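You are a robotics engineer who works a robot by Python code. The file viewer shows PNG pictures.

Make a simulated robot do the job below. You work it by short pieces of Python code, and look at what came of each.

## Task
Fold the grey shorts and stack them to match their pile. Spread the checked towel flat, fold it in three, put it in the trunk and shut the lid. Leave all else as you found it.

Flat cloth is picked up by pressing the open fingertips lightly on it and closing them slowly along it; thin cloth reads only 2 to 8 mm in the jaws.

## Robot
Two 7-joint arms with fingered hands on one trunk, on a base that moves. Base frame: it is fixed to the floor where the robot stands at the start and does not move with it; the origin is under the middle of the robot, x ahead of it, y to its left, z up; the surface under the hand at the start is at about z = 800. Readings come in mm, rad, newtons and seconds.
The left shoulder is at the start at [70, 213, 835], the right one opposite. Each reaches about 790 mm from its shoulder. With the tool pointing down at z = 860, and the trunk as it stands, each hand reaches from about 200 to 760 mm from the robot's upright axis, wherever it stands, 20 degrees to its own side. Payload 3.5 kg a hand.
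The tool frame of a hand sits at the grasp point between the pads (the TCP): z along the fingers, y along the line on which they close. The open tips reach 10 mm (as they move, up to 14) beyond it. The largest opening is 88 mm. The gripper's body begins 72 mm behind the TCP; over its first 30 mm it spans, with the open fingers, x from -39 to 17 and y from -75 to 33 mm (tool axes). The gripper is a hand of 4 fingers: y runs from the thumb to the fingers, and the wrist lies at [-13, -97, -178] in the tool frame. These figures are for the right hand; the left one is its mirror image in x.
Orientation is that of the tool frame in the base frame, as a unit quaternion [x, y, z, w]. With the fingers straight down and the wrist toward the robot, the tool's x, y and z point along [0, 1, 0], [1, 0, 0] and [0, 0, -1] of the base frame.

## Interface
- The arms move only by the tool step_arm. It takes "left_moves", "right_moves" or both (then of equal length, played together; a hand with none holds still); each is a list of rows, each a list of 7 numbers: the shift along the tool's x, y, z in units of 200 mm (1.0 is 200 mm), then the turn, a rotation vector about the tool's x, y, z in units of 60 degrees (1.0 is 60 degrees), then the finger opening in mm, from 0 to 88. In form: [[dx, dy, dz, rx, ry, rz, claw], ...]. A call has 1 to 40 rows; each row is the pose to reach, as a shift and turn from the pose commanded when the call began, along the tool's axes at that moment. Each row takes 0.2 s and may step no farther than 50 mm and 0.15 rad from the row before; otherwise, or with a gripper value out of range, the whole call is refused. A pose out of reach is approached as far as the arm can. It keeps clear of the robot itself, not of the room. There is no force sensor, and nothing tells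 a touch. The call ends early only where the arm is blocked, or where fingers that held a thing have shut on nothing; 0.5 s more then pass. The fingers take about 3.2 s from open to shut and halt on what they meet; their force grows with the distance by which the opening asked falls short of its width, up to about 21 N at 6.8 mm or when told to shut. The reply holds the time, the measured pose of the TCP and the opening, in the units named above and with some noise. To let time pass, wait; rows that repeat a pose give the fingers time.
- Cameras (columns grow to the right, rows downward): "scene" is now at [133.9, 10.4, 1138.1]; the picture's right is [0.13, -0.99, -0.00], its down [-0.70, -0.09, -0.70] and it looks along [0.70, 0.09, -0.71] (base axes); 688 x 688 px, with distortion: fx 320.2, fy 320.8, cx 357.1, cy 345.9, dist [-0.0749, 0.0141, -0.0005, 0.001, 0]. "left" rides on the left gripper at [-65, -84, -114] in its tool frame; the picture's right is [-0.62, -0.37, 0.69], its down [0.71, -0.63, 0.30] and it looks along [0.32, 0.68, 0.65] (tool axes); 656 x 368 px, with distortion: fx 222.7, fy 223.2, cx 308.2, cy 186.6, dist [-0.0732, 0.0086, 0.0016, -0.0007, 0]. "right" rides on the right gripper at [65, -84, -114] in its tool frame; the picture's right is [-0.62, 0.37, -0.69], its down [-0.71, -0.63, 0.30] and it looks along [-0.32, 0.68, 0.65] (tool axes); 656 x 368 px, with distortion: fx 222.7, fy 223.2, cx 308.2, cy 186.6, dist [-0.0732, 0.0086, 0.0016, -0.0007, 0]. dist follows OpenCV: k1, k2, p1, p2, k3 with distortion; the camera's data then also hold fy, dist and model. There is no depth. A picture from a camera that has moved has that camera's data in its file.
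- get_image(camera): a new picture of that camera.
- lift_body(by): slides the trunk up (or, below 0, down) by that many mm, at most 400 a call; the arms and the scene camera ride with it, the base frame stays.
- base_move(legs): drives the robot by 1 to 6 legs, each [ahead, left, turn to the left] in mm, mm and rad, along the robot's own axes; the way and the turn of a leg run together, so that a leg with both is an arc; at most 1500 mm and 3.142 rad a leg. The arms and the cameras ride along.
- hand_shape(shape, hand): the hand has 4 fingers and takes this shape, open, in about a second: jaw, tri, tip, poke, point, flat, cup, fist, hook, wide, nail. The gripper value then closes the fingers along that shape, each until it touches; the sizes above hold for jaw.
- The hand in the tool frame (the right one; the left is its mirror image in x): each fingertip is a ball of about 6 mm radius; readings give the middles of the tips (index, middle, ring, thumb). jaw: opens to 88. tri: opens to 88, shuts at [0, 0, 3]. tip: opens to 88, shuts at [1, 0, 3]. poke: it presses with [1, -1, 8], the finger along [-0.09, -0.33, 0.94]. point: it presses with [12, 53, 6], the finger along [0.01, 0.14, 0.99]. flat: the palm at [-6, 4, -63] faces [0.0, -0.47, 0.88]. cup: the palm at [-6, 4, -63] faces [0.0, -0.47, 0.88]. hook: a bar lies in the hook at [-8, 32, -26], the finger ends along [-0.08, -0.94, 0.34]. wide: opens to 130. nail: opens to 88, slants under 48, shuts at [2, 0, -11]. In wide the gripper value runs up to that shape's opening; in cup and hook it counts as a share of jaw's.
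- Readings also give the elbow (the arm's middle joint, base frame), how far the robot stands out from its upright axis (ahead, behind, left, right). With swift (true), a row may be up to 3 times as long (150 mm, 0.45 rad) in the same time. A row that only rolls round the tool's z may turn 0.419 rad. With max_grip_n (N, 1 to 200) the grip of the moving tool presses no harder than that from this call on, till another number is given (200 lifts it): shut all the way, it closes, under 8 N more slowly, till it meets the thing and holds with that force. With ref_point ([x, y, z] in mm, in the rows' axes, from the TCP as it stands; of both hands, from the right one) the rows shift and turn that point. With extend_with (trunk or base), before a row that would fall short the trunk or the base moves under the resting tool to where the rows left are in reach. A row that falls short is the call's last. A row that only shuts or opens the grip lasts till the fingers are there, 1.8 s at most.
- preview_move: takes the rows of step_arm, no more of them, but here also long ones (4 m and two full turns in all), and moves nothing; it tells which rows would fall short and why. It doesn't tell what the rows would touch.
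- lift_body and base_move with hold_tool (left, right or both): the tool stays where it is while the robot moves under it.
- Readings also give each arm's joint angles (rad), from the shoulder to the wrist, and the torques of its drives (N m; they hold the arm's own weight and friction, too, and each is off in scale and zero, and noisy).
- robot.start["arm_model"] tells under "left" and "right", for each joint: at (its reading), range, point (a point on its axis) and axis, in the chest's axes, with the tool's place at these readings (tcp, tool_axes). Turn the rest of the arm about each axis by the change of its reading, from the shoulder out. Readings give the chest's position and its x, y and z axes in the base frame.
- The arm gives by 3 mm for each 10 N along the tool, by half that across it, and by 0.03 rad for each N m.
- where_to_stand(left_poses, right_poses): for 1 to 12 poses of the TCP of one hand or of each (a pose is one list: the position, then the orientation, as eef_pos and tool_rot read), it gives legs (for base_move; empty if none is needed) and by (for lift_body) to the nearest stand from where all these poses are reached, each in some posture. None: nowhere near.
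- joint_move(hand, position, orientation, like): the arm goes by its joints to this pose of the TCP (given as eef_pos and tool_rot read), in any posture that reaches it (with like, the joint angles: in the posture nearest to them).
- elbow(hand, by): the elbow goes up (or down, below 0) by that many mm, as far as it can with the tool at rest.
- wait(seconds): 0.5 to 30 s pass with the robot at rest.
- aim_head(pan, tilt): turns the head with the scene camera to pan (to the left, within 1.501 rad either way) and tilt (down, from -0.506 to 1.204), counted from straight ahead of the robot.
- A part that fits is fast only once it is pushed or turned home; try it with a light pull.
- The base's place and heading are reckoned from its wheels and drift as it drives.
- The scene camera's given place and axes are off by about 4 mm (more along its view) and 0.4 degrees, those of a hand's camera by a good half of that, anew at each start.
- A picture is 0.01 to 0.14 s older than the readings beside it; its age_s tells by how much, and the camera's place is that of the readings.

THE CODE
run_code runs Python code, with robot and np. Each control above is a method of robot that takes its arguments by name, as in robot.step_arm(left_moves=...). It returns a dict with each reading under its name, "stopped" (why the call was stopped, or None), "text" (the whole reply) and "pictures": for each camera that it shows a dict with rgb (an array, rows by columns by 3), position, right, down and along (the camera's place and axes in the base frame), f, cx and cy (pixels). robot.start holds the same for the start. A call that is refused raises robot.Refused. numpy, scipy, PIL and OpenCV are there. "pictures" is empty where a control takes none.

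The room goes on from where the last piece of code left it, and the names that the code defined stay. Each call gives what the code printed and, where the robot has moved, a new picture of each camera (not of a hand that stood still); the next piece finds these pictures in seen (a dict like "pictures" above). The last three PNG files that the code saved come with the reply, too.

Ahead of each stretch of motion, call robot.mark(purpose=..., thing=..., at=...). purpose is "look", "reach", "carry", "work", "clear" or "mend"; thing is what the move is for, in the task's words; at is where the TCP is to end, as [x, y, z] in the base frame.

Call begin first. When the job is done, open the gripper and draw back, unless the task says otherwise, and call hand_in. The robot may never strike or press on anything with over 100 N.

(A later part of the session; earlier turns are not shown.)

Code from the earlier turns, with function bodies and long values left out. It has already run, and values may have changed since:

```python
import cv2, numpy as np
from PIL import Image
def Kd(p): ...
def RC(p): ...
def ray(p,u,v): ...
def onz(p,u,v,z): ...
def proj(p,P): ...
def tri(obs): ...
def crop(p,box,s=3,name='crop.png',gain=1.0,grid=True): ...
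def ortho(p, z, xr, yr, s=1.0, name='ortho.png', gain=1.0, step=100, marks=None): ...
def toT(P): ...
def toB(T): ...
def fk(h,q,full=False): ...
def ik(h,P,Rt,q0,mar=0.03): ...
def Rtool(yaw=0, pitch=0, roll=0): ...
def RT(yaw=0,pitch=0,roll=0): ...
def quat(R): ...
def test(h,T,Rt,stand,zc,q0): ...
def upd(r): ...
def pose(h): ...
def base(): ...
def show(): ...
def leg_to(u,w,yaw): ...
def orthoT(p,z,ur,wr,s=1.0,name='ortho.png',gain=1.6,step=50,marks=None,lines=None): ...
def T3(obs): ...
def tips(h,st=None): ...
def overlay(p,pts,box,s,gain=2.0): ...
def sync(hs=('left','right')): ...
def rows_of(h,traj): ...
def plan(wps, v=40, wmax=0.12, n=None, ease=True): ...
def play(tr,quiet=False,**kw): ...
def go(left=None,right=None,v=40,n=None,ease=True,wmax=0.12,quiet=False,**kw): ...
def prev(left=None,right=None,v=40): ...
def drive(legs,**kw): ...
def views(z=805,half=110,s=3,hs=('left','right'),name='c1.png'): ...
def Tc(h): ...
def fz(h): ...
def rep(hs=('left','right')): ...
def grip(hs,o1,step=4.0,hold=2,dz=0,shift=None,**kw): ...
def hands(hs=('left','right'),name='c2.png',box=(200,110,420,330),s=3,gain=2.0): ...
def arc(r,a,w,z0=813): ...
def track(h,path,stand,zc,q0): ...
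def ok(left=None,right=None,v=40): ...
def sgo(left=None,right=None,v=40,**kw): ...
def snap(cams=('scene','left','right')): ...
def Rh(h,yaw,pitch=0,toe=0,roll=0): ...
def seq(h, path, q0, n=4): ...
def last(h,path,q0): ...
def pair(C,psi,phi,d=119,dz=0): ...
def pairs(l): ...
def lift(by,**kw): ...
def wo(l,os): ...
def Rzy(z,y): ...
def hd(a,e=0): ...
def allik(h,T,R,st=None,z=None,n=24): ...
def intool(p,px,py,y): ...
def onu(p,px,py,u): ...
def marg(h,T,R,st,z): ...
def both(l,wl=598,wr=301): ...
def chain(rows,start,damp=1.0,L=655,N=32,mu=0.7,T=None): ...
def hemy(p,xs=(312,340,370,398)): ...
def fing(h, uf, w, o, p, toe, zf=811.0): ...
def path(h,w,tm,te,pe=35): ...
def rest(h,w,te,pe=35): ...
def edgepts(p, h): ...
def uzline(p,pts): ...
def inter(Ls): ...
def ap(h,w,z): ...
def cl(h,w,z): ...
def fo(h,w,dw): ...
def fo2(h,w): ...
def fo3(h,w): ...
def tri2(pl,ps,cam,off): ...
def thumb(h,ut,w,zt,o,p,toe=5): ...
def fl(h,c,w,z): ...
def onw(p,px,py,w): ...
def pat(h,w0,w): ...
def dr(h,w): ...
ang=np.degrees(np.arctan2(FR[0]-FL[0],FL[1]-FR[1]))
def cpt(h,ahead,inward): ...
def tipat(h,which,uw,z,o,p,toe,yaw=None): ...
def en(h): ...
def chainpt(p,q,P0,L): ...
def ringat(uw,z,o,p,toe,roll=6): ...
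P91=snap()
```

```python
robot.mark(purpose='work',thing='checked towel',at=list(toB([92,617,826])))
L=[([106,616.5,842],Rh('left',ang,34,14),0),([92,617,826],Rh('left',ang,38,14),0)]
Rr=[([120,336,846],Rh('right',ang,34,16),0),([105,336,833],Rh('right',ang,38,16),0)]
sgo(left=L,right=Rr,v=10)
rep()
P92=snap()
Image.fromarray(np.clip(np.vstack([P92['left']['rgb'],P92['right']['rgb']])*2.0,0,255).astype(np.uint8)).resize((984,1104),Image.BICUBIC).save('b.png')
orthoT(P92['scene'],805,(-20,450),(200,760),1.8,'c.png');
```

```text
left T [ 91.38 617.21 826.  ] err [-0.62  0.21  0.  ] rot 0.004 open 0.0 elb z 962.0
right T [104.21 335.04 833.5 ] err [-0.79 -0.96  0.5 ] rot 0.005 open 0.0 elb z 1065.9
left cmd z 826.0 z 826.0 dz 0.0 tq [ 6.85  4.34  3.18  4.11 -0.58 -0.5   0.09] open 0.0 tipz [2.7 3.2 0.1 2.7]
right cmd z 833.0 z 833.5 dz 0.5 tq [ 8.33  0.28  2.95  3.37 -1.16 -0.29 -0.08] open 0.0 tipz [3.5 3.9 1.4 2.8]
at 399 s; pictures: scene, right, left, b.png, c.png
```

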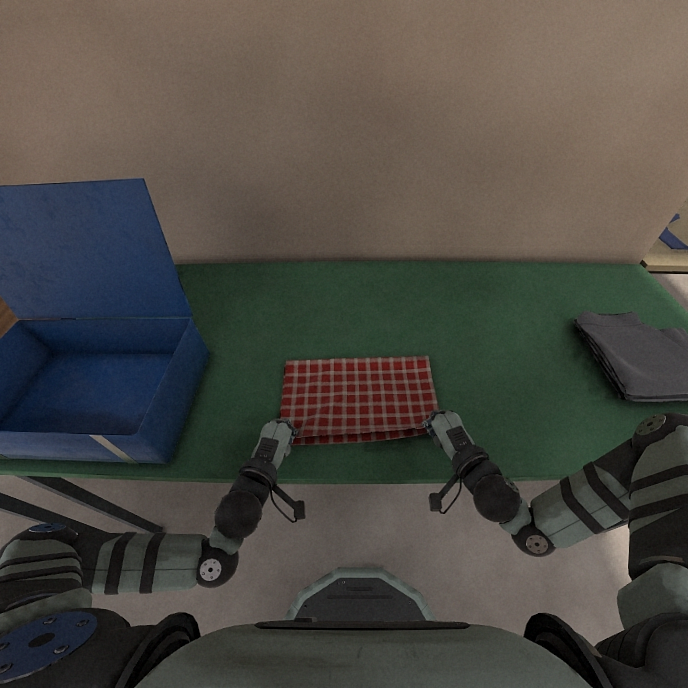

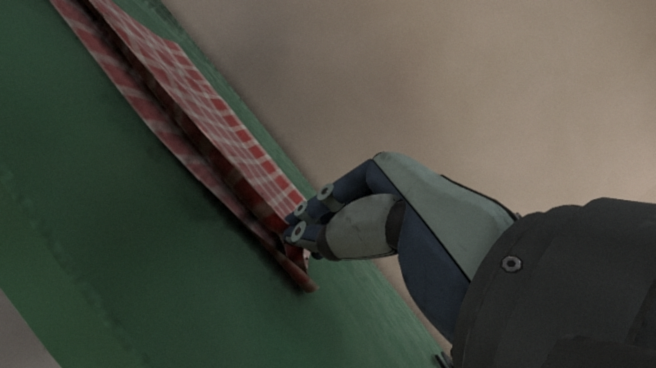

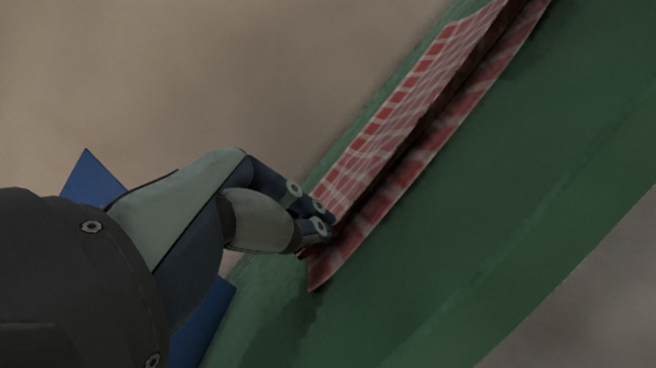

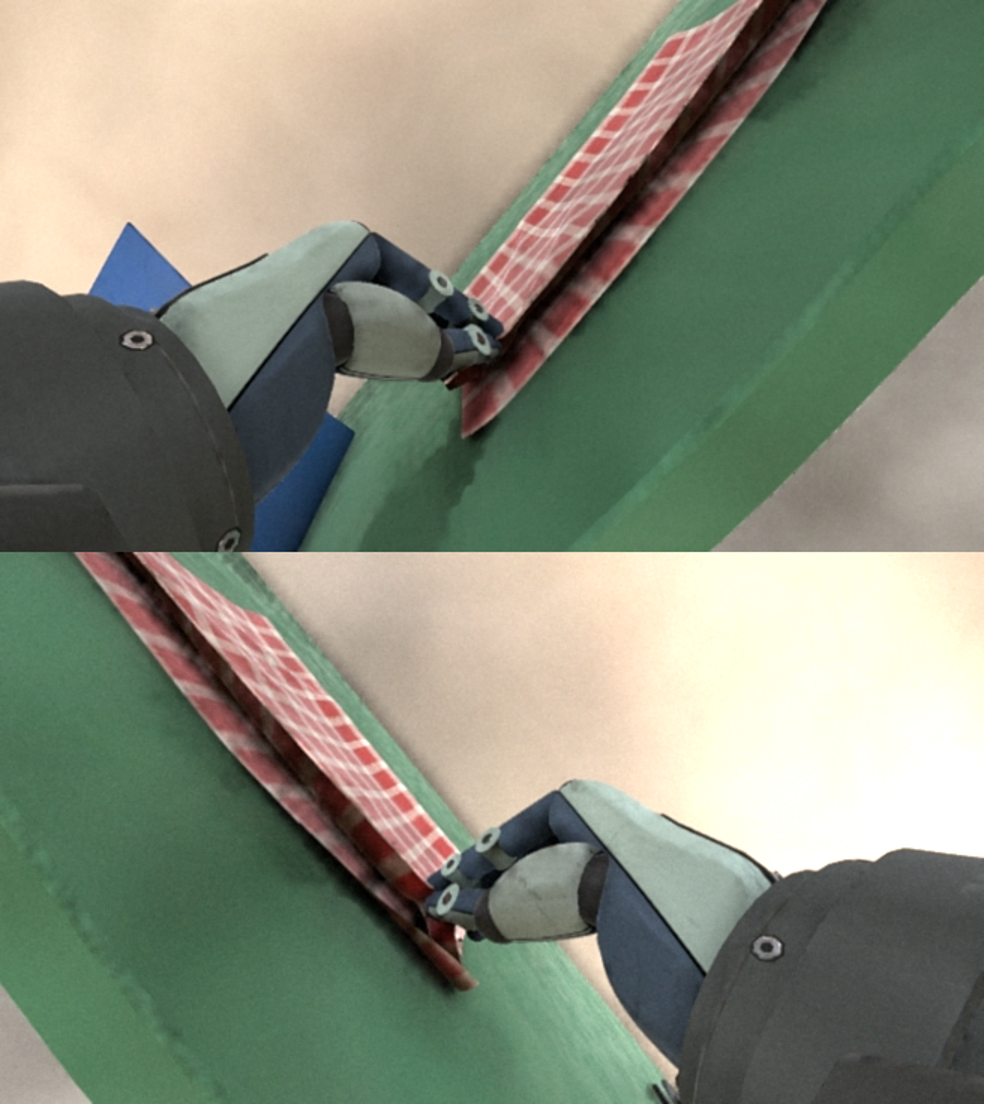

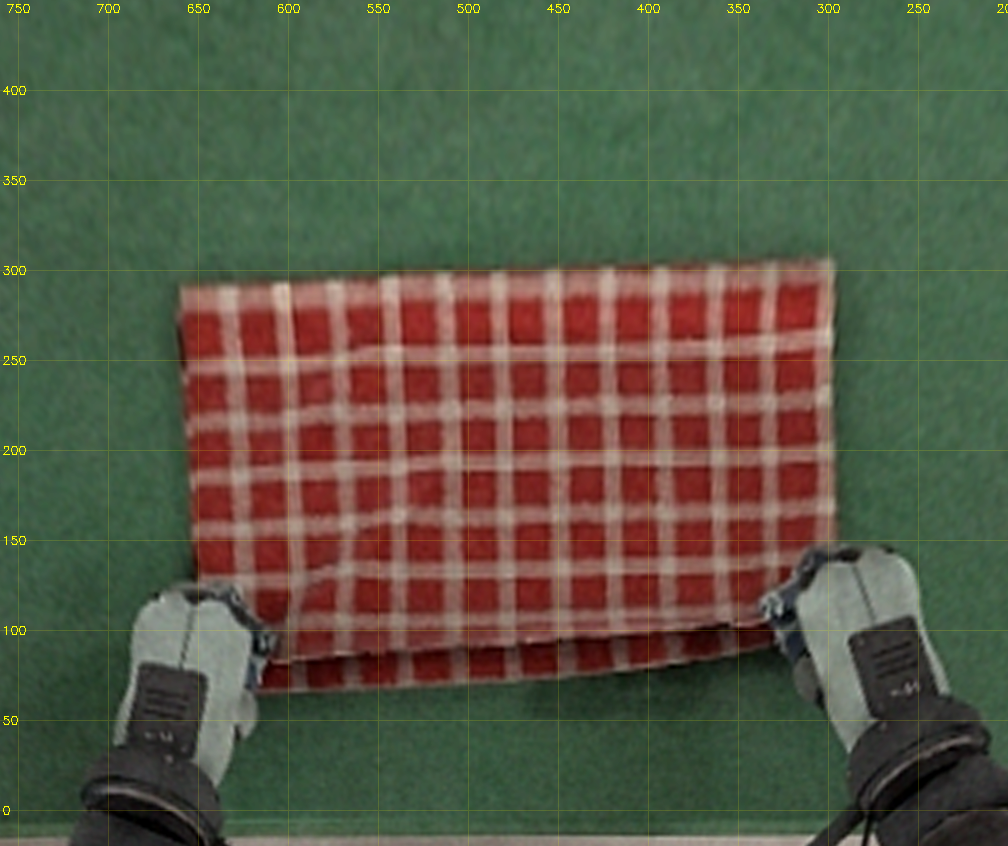

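```python
L=[([86,617,822],Rh('left',ang,47,14),0)]
Rr=[([99,336,830],Rh('right',ang,47,16),0)]
sgo(left=L,right=Rr,v=6,wmax=0.06)
robot.mark(purpose='clear',thing='checked towel',at=list(toB([40,615,850])))
L=[([82,617,826],Rh('left',ang,47,14),16),([62,618,834],Rh('left',ang,48,12),28),([36,618,842],Rh('left',ang,50,10),40)]
Rr=[([95,336,834],Rh('right',ang,47,16),16),([75,334,842],Rh('right',ang,48,14),28),([48,332,848],Rh('right',ang,50,10),40)]
sgo(left=L,right=Rr,v=10)
P93=snap()
Image.fromarray(np.clip(np.vstack([P93['left']['rgb'],P93['right']['rgb']])*2.0,0,255).astype(np.uint8)).resize((984,1104),Image.BICUBIC).save('b.png')
orthoT(P93['scene'],812,(-20,450),(200,760),1.8,'c.png');
```

```text
left T [ 85.55 617.28 822.1 ] err [-0.45  0.28  0.1 ] rot 0.002 open 0.0 elb z 944.1
right T [ 98.68 335.44 830.2 ] err [-0.32 -0.56  0.2 ] rot 0.004 open 0.0 elb z 1012.9
left T [ 36.2  619.26 841.5 ] err [ 0.2   1.26 -0.5 ] rot 0.003 open 37.8 elb z 921.0
right T [ 47.39 331.72 847.8 ] err [-0.61 -0.28 -0.2 ] rot 0.004 open 38.6 elb z 957.0
at 404 s; pictures: scene, right, left, b.png, c.png
```

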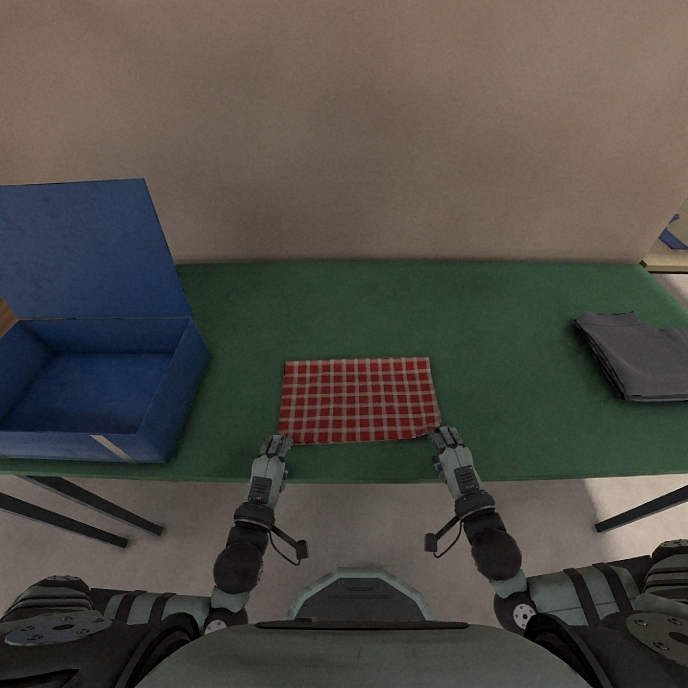

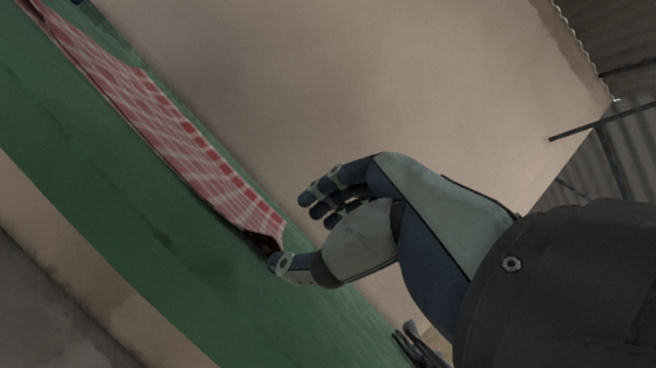

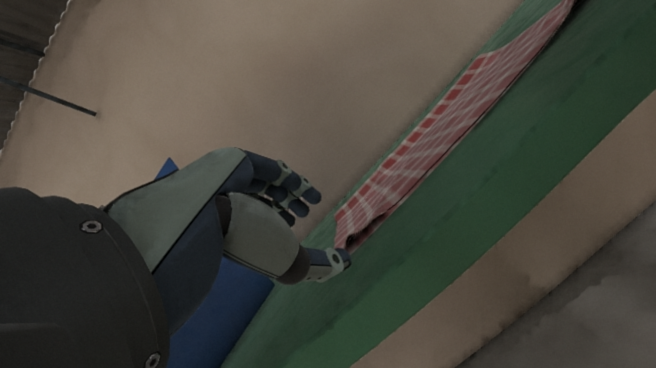

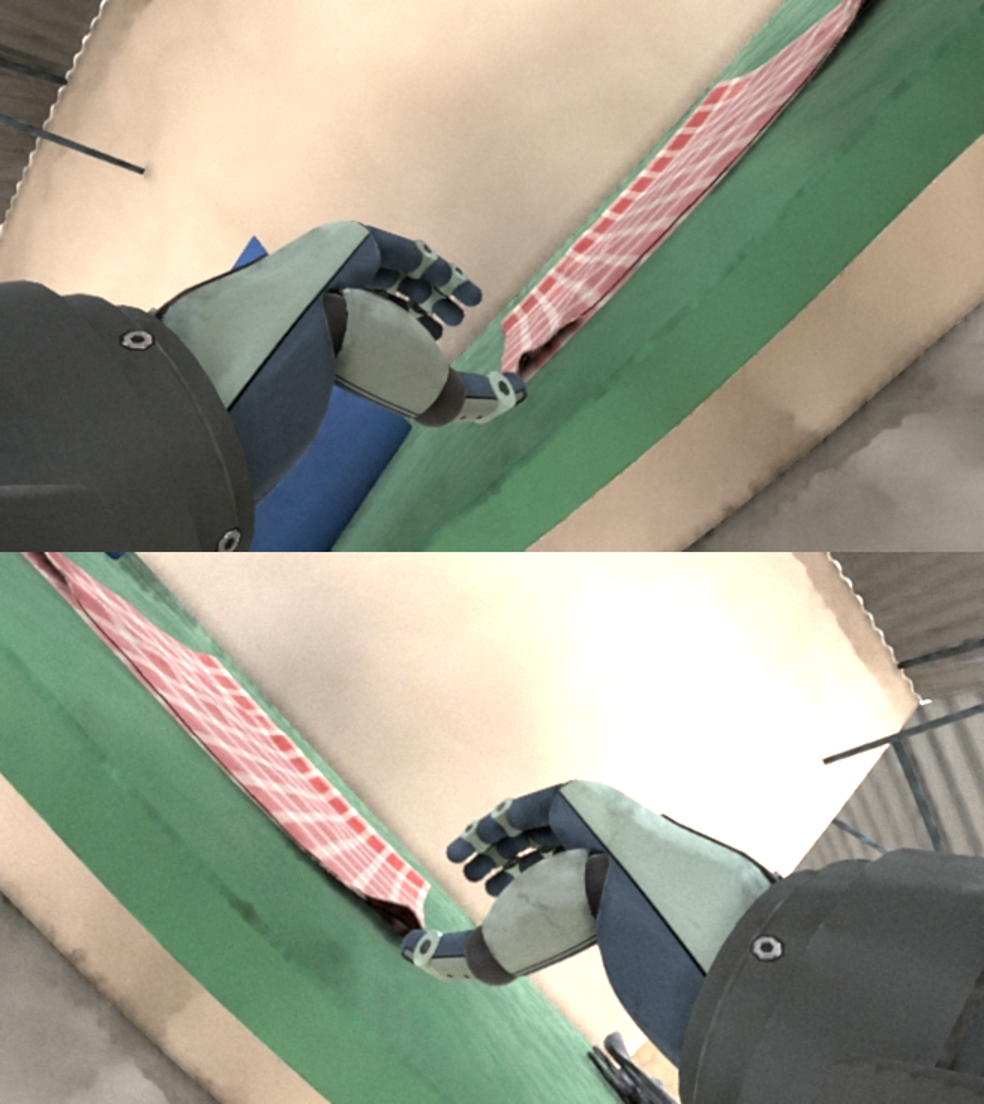

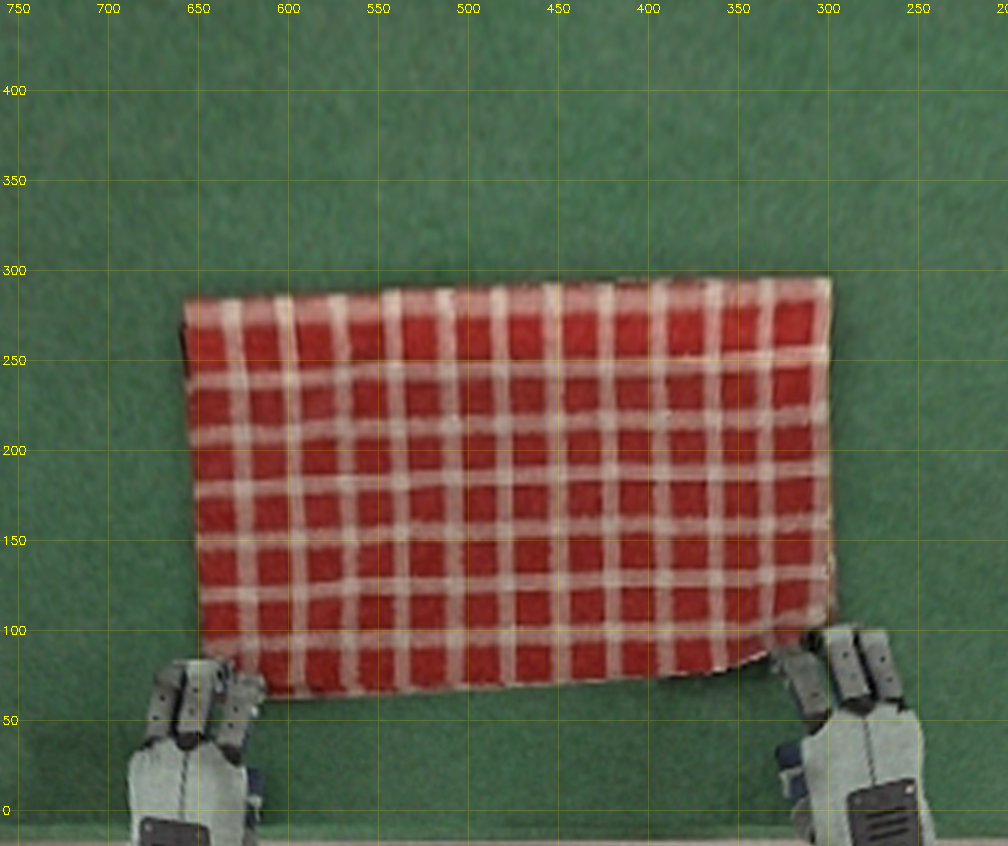

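```python
crop(P93['left'],(300,130,460,280),6.5,'a.png',2.6)
crop(P93['right'],(170,150,330,300),6.5,'b.png',2.6)
crop(P93['scene'],(260,340,470,470),5,'c.png',1.7)
for h in ['left','right']: print(h,[toT(t) for t in tips(h)], toT(P93[h]['position']))
```

```text
left [array([ 53.4 , 611.74, 858.86]), array([ 55.19, 627.14, 858.42]), array([ 55.77, 640.78, 861.8 ]), array([ 21.23, 620.64, 820.42])] [-111.48  572.91  851.2 ]
right [array([ 65.56, 340.99, 864.74]), array([ 68.34, 326.44, 865.59]), array([ 68.44, 312.32, 867.63]), array([ 32.75, 328.56, 825.51])] [-103.1   363.56  856.3 ]
at 404 s; pictures: a.png, b.png, c.png
```

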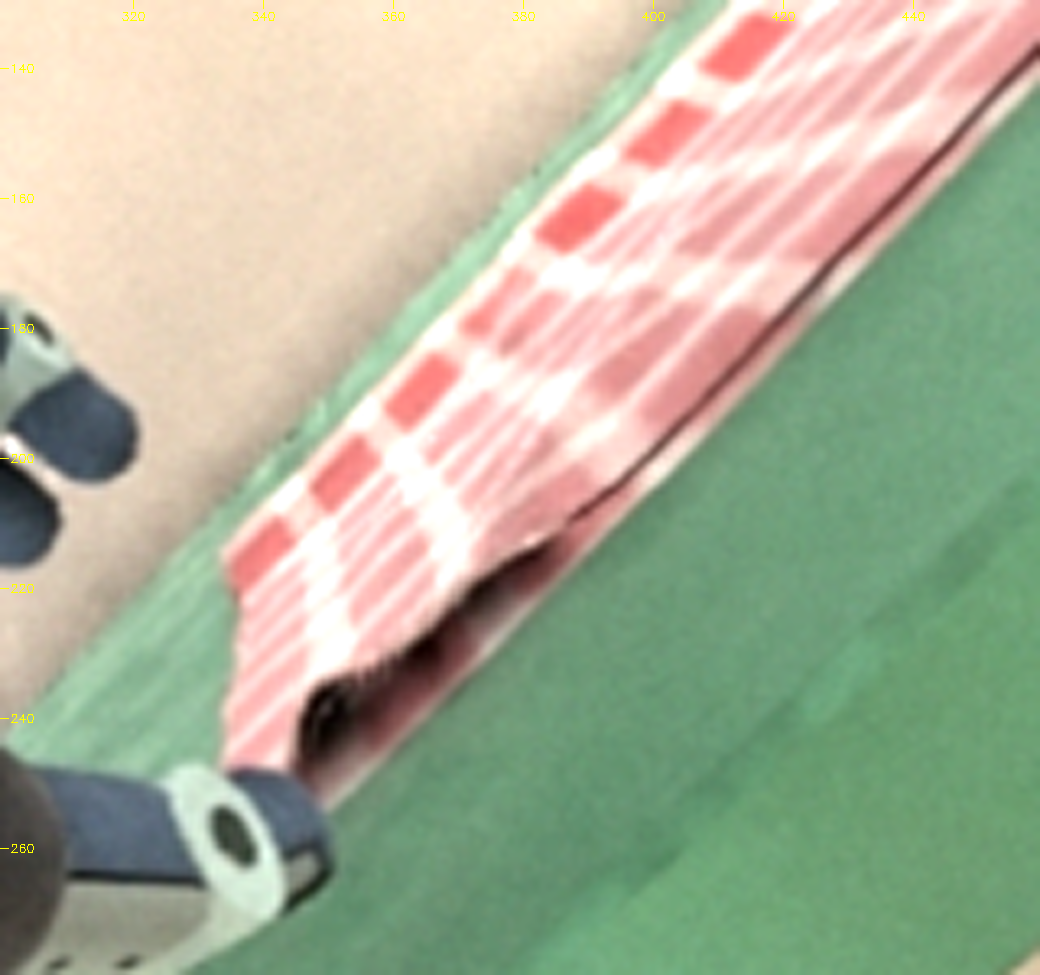

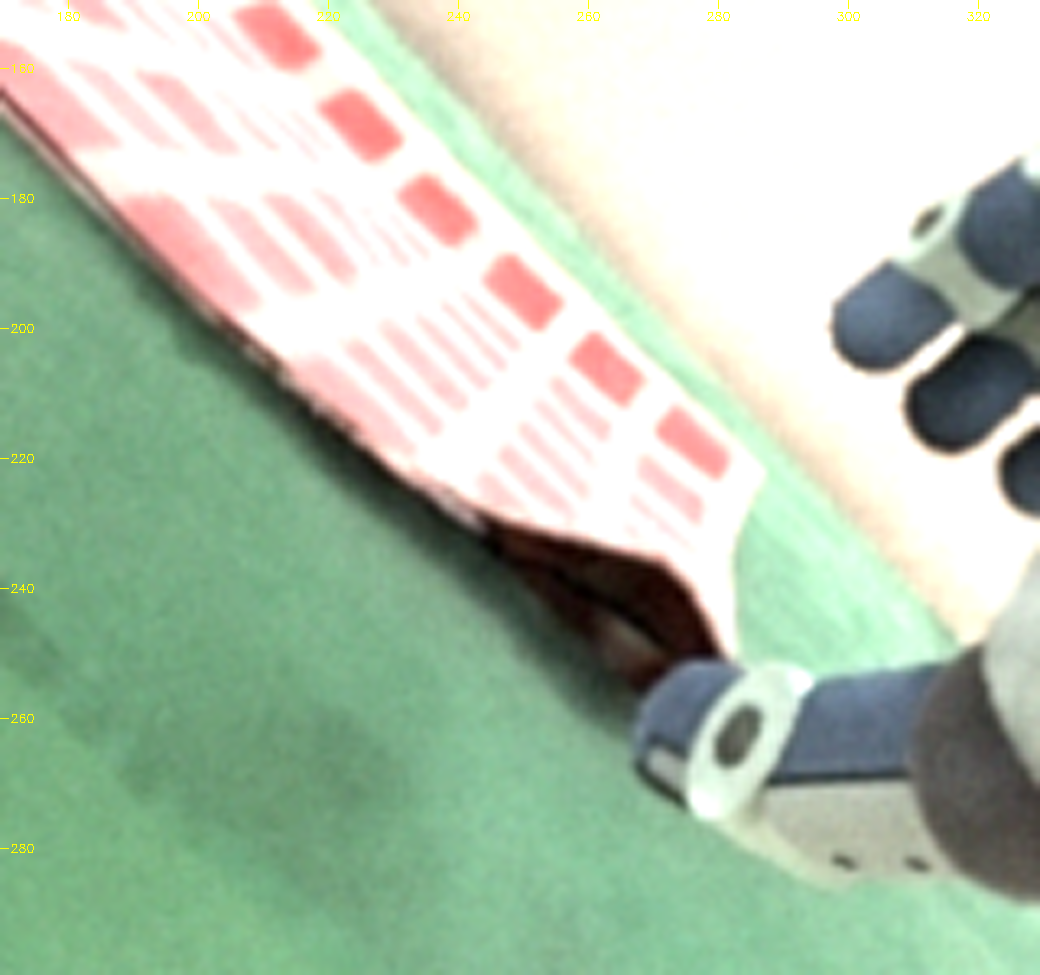

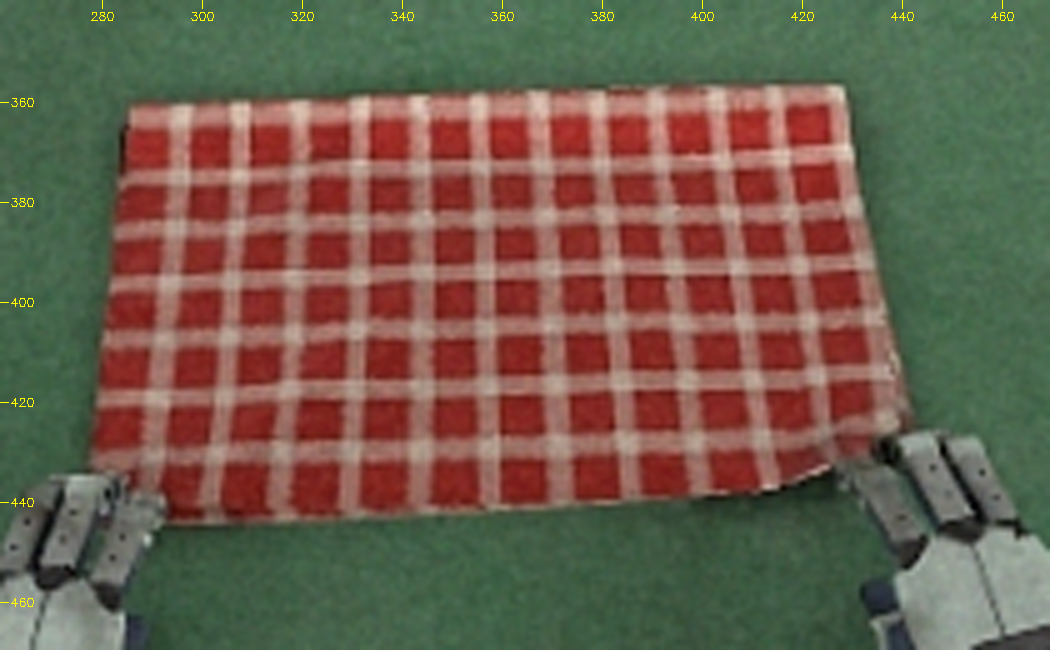

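```python
pL=P93['left'];pR=P93['right']
print('left cam: lower edge')
for px,py in [(351,254),(372,231),(395,207),(420,180),(458,143)]:
    print([onu(pL,px,py,u).round(0) for u in (70,76)])
print('left cam: hem')
for px,py in [(345,240),(352,234),(366,226),(383,213),(420,176)]:
    print([onu(pL,px,py,u).round(0) for u in (74,80)])
print('right cam: lower edge')
for px,py in [(172,166),(195,190),(215,210),(244,231),(262,241),(272,249)]:
    print([onu(pR,px,py,u).round(0) for u in (84,92,100)])
print('right cam: hem')
for px,py in [(244,229),(271,235),(281,250)]:
    print([onu(pR,px,py,u).round(0) for u in (84,92,100)])
print('scene')
for px,py in [(295,444.5),(320,443.5),(350,442),(380,440),(400,438.5),(412,437.5),(425,433.5)]:
    print([toT(onz(P93['scene'],px,py,z)).round(0) for z in (808,820,830)])
```

```text
left cam: lower edge
[array([ 70., 627., 806.]), array([ 76., 628., 805.])]
[array([ 70., 601., 808.]), array([ 76., 602., 806.])]
[array([ 70., 574., 808.]), array([ 76., 574., 807.])]
[array([ 70., 546., 809.]), array([ 76., 545., 808.])]
[array([ 70., 508., 808.]), array([ 76., 506., 807.])]
left cam: hem
[array([ 74., 622., 817.]), array([ 80., 624., 816.])]
[array([ 74., 615., 817.]), array([ 80., 616., 816.])]
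[array([ 74., 602., 813.]), array([ 80., 602., 812.])]
[array([ 74., 584., 811.]), array([ 80., 585., 810.])]
[array([ 74., 543., 811.]), array([ 80., 542., 809.])]
right cam: lower edge
[array([ 84., 429., 806.]), array([ 92., 432., 804.]), array([100., 435., 802.])]
[array([ 84., 403., 806.]), array([ 92., 405., 804.]), array([100., 406., 802.])]
[array([ 84., 381., 807.]), array([ 92., 381., 805.]), array([100., 382., 802.])]
[array([ 84., 352., 812.]), array([ 92., 352., 810.]), array([100., 351., 808.])]
[array([ 84., 336., 817.]), array([ 92., 335., 815.]), array([100., 333., 813.])]
[array([ 84., 325., 818.]), array([ 92., 323., 816.]), array([100., 322., 815.])]
right cam: hem
[array([ 84., 353., 813.]), array([ 92., 353., 811.]), array([100., 352., 809.])]
[array([ 84., 334., 825.]), array([ 92., 333., 824.]), array([100., 332., 823.])]
[array([ 84., 319., 823.]), array([ 92., 317., 821.]), array([100., 315., 820.])]
scene
[array([ 63., 608., 808.]), array([ 58., 606., 820.]), array([ 54., 604., 830.])]
[array([ 66., 556., 808.]), array([ 61., 555., 820.]), array([ 56., 553., 830.])]
[array([ 69., 494., 808.]), array([ 64., 493., 820.]), array([ 59., 493., 830.])]
[array([ 74., 431., 808.]), array([ 68., 432., 820.]), array([ 64., 433., 830.])]
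[array([ 77., 389., 808.]), array([ 71., 391., 820.]), array([ 67., 392., 830.])]
[array([ 79., 363., 808.]), array([ 73., 366., 820.]), array([ 69., 367., 830.])]
[array([ 88., 335., 808.]), array([ 82., 337., 820.]), array([ 77., 340., 830.])]
at 404 s; pictures: none, as the robot has not moved
```

```python
robot.mark(purpose='reach',thing='checked towel',at=list(toB([110,335,816])))
Rr=[tipat('right','thumb',(62,332),813,38,46,10),tipat('right','thumb',(82,334),808.8,36,44,10),tipat('right','thumb',(103,335),808.8,33,44,10)]
sgo(right=Rr,v=10)
rep(['right']);print([toT(t) for t in tips('right')])
P94=snap()
crop(P94['right'],(150,130,350,310),5.2,'b.png',2.2)
crop(P94['left'],(400,0,600,150),5.2,'a.png',2.2)
crop(P94['scene'],(260,340,470,470),5,'c.png',1.7)
```

```text
right T [117.49 338.43 826.9 ] err [0.05 0.21 1.03] rot 0.001 open 31.6 elb z 966.9
right cmd z 825.9 z 826.9 dz 1.0 tq [ 5.43  4.13  3.21  4.12 -0.58  0.09 -0.07] open 31.6 tipz [4.5 2.8 0.3 2.2]
[array([135.32, 347.54, 839.36]), array([137.6 , 333.6 , 840.92]), array([138.65, 319.39, 842.36]), array([103.6 , 336.36, 810.32])]
at 406 s; pictures: scene, right, b.png, a.png, c.png
```

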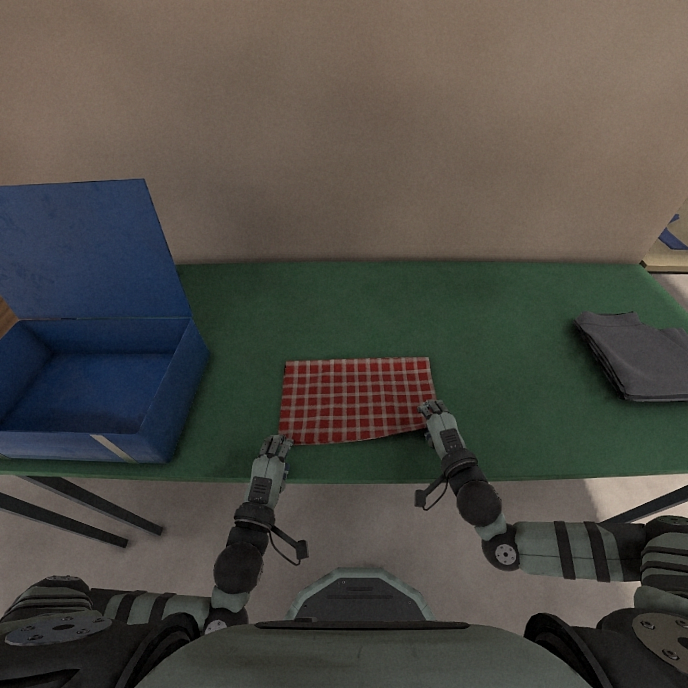

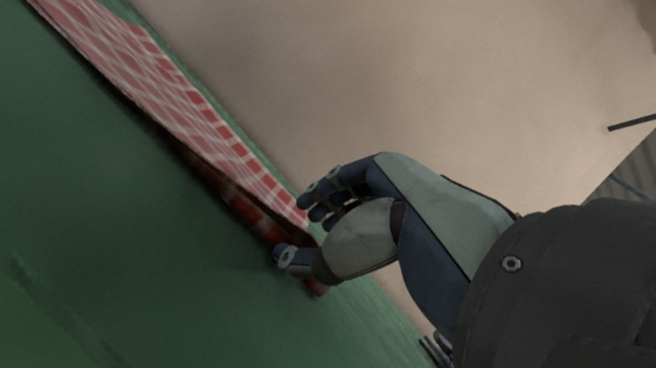

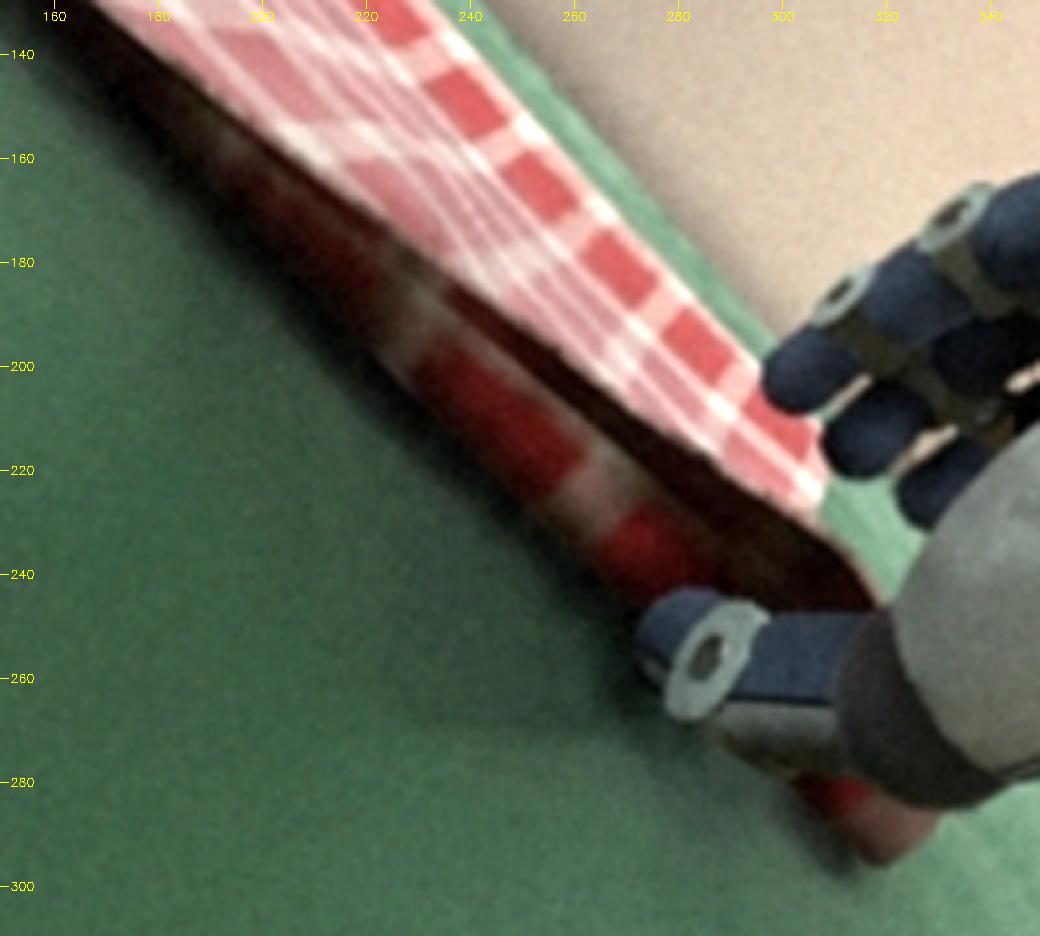

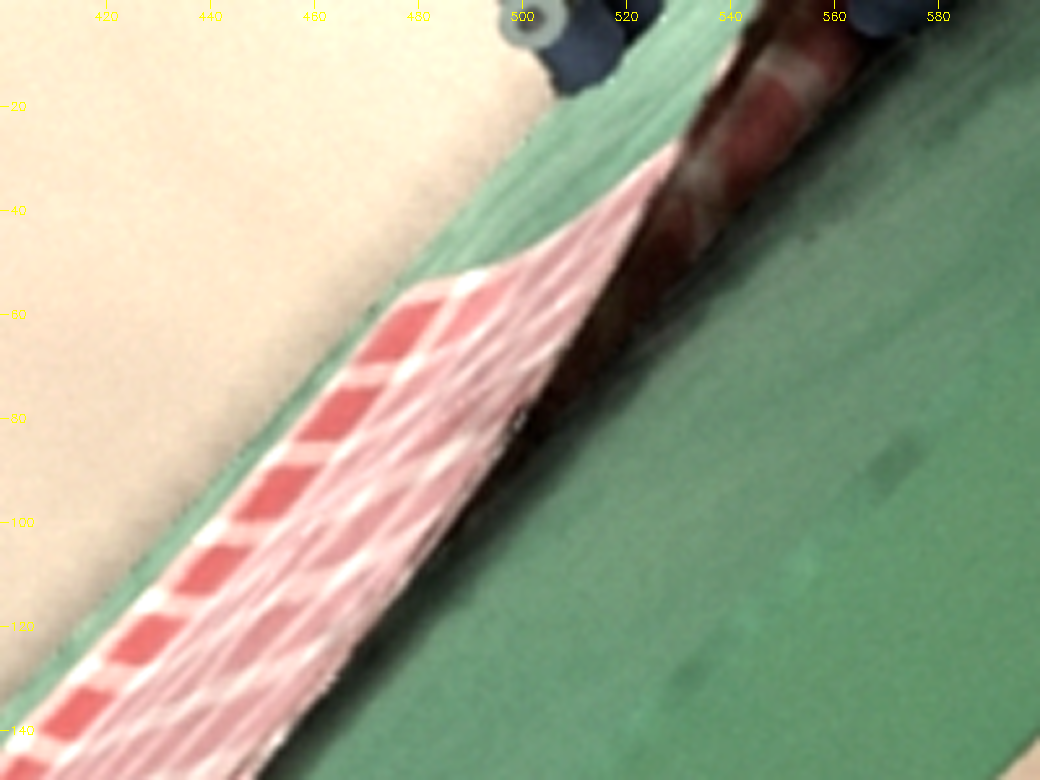

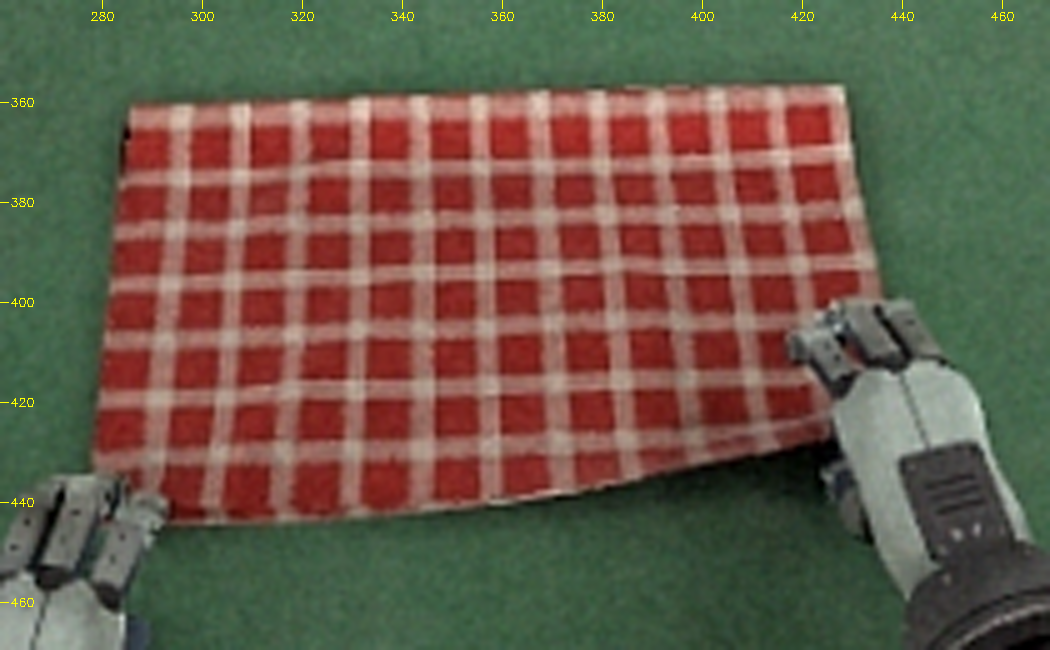

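```python
Rr=[tipat('right','thumb',(104,335),809.3,18,39,10),tipat('right','thumb',(105,335),810,0,35,10)]
tr=plan({'right':Rr},v=10,n=9,ease=False);tr['right']+= [tr['right'][-1]]*3
play(tr)
rep(['right']);print([toT(t) for t in tips('right')])
P95=snap()
crop(P95['right'],(150,130,350,310),5.2,'b.png',2.2)
crop(P95['left'],(400,0,600,150),5.2,'a.png',2.2)
crop(P95['scene'],(260,340,470,470),5,'c.png',1.7)
```

```text
right T [108.62 336.13 815.6 ] err [-0.05  0.31  0.52] rot 0.005 open 7.8 elb z 980.9
right cmd z 815.1 z 815.6 dz 0.5 tq [ 5.28  4.2   3.63  4.41 -0.66 -0.17 -0.04] open 7.8 tipz [ 2.7  1.9  1.4 -0.2]
[array([117.42, 341.38, 819.14]), array([119.65, 329.58, 819.9 ]), array([121.05, 314.83, 819.28]), array([106.86, 335.63, 814.55])]
at 409 s; pictures: scene, right, b.png, a.png, c.png
```

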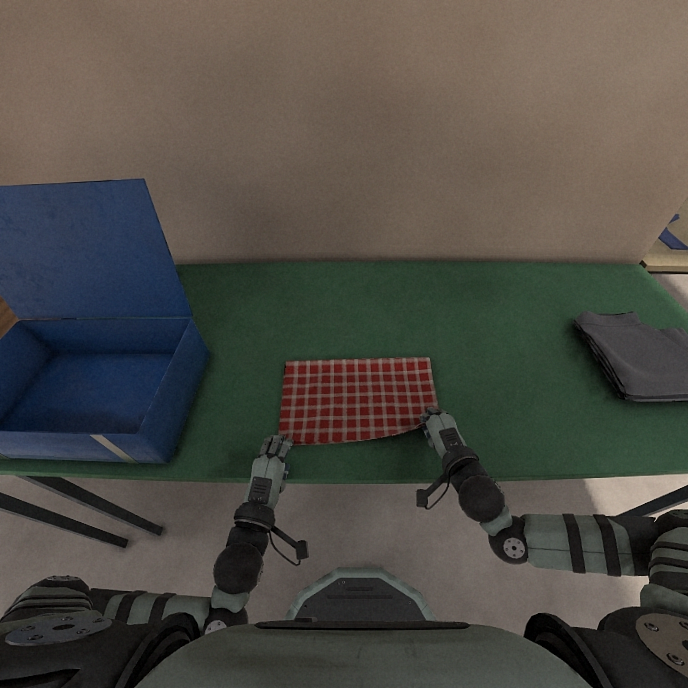

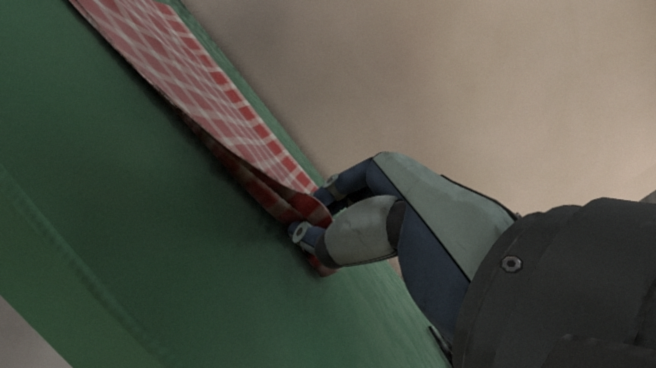

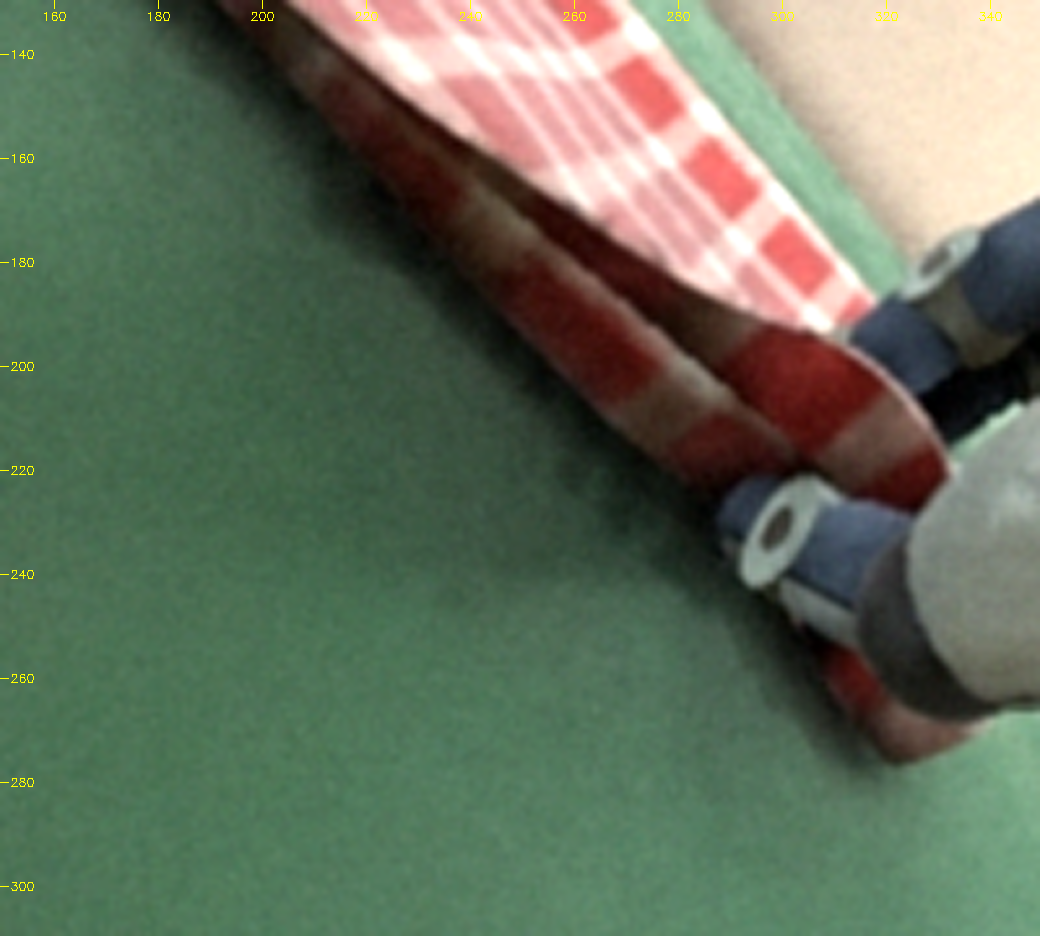

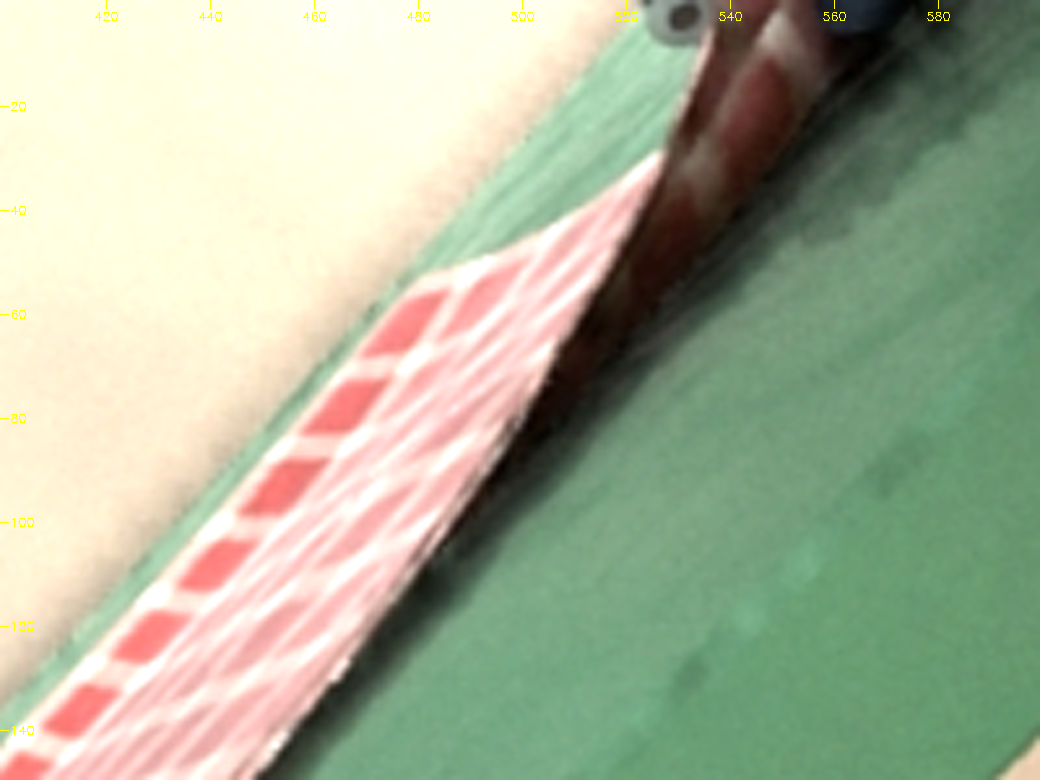

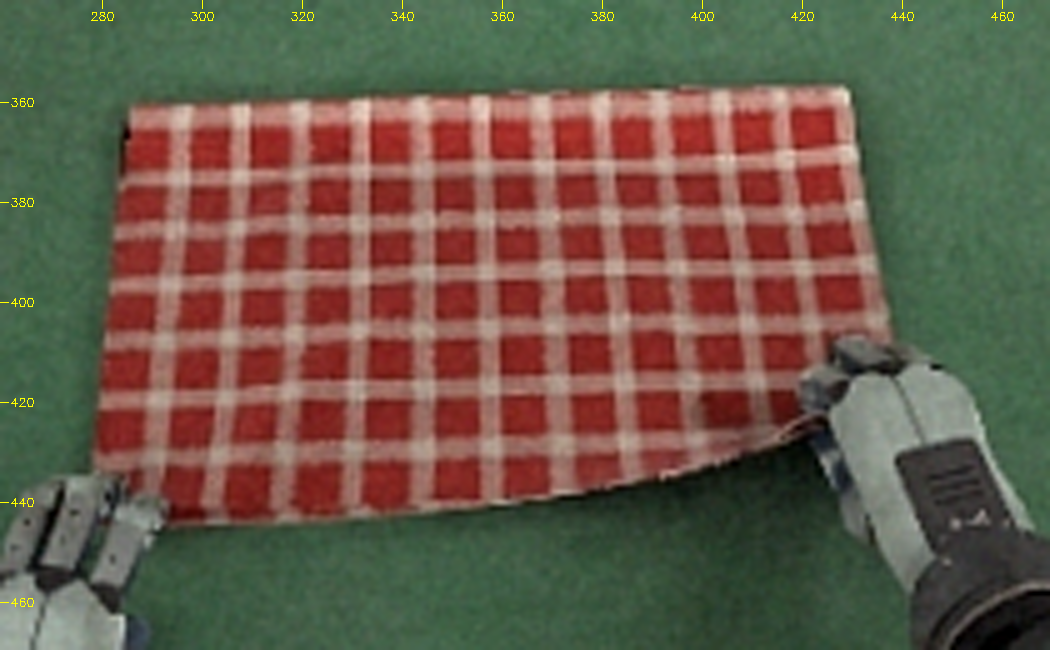

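```python
robot.mark(purpose='carry',thing='checked towel',at=list(toB([116,340,868])))
sgo(right=[([116,340,868],Rh('right',ang,35,10),0)],v=14)
P96=snap()
crop(P96['right'],(50,0,350,310),3.3,'b.png',2.2)
crop(P96['left'],(300,0,600,280),3.5,'a.png',2.2)
crop(P96['scene'],(260,340,470,470),5,'c.png',1.7)
```

```text
right T [116.21 340.61 868.6 ] err [0.21 0.61 0.6 ] rot 0.003 open 5.9 elb z 996.1
at 411 s; pictures: scene, right, b.png, a.png, c.png
```

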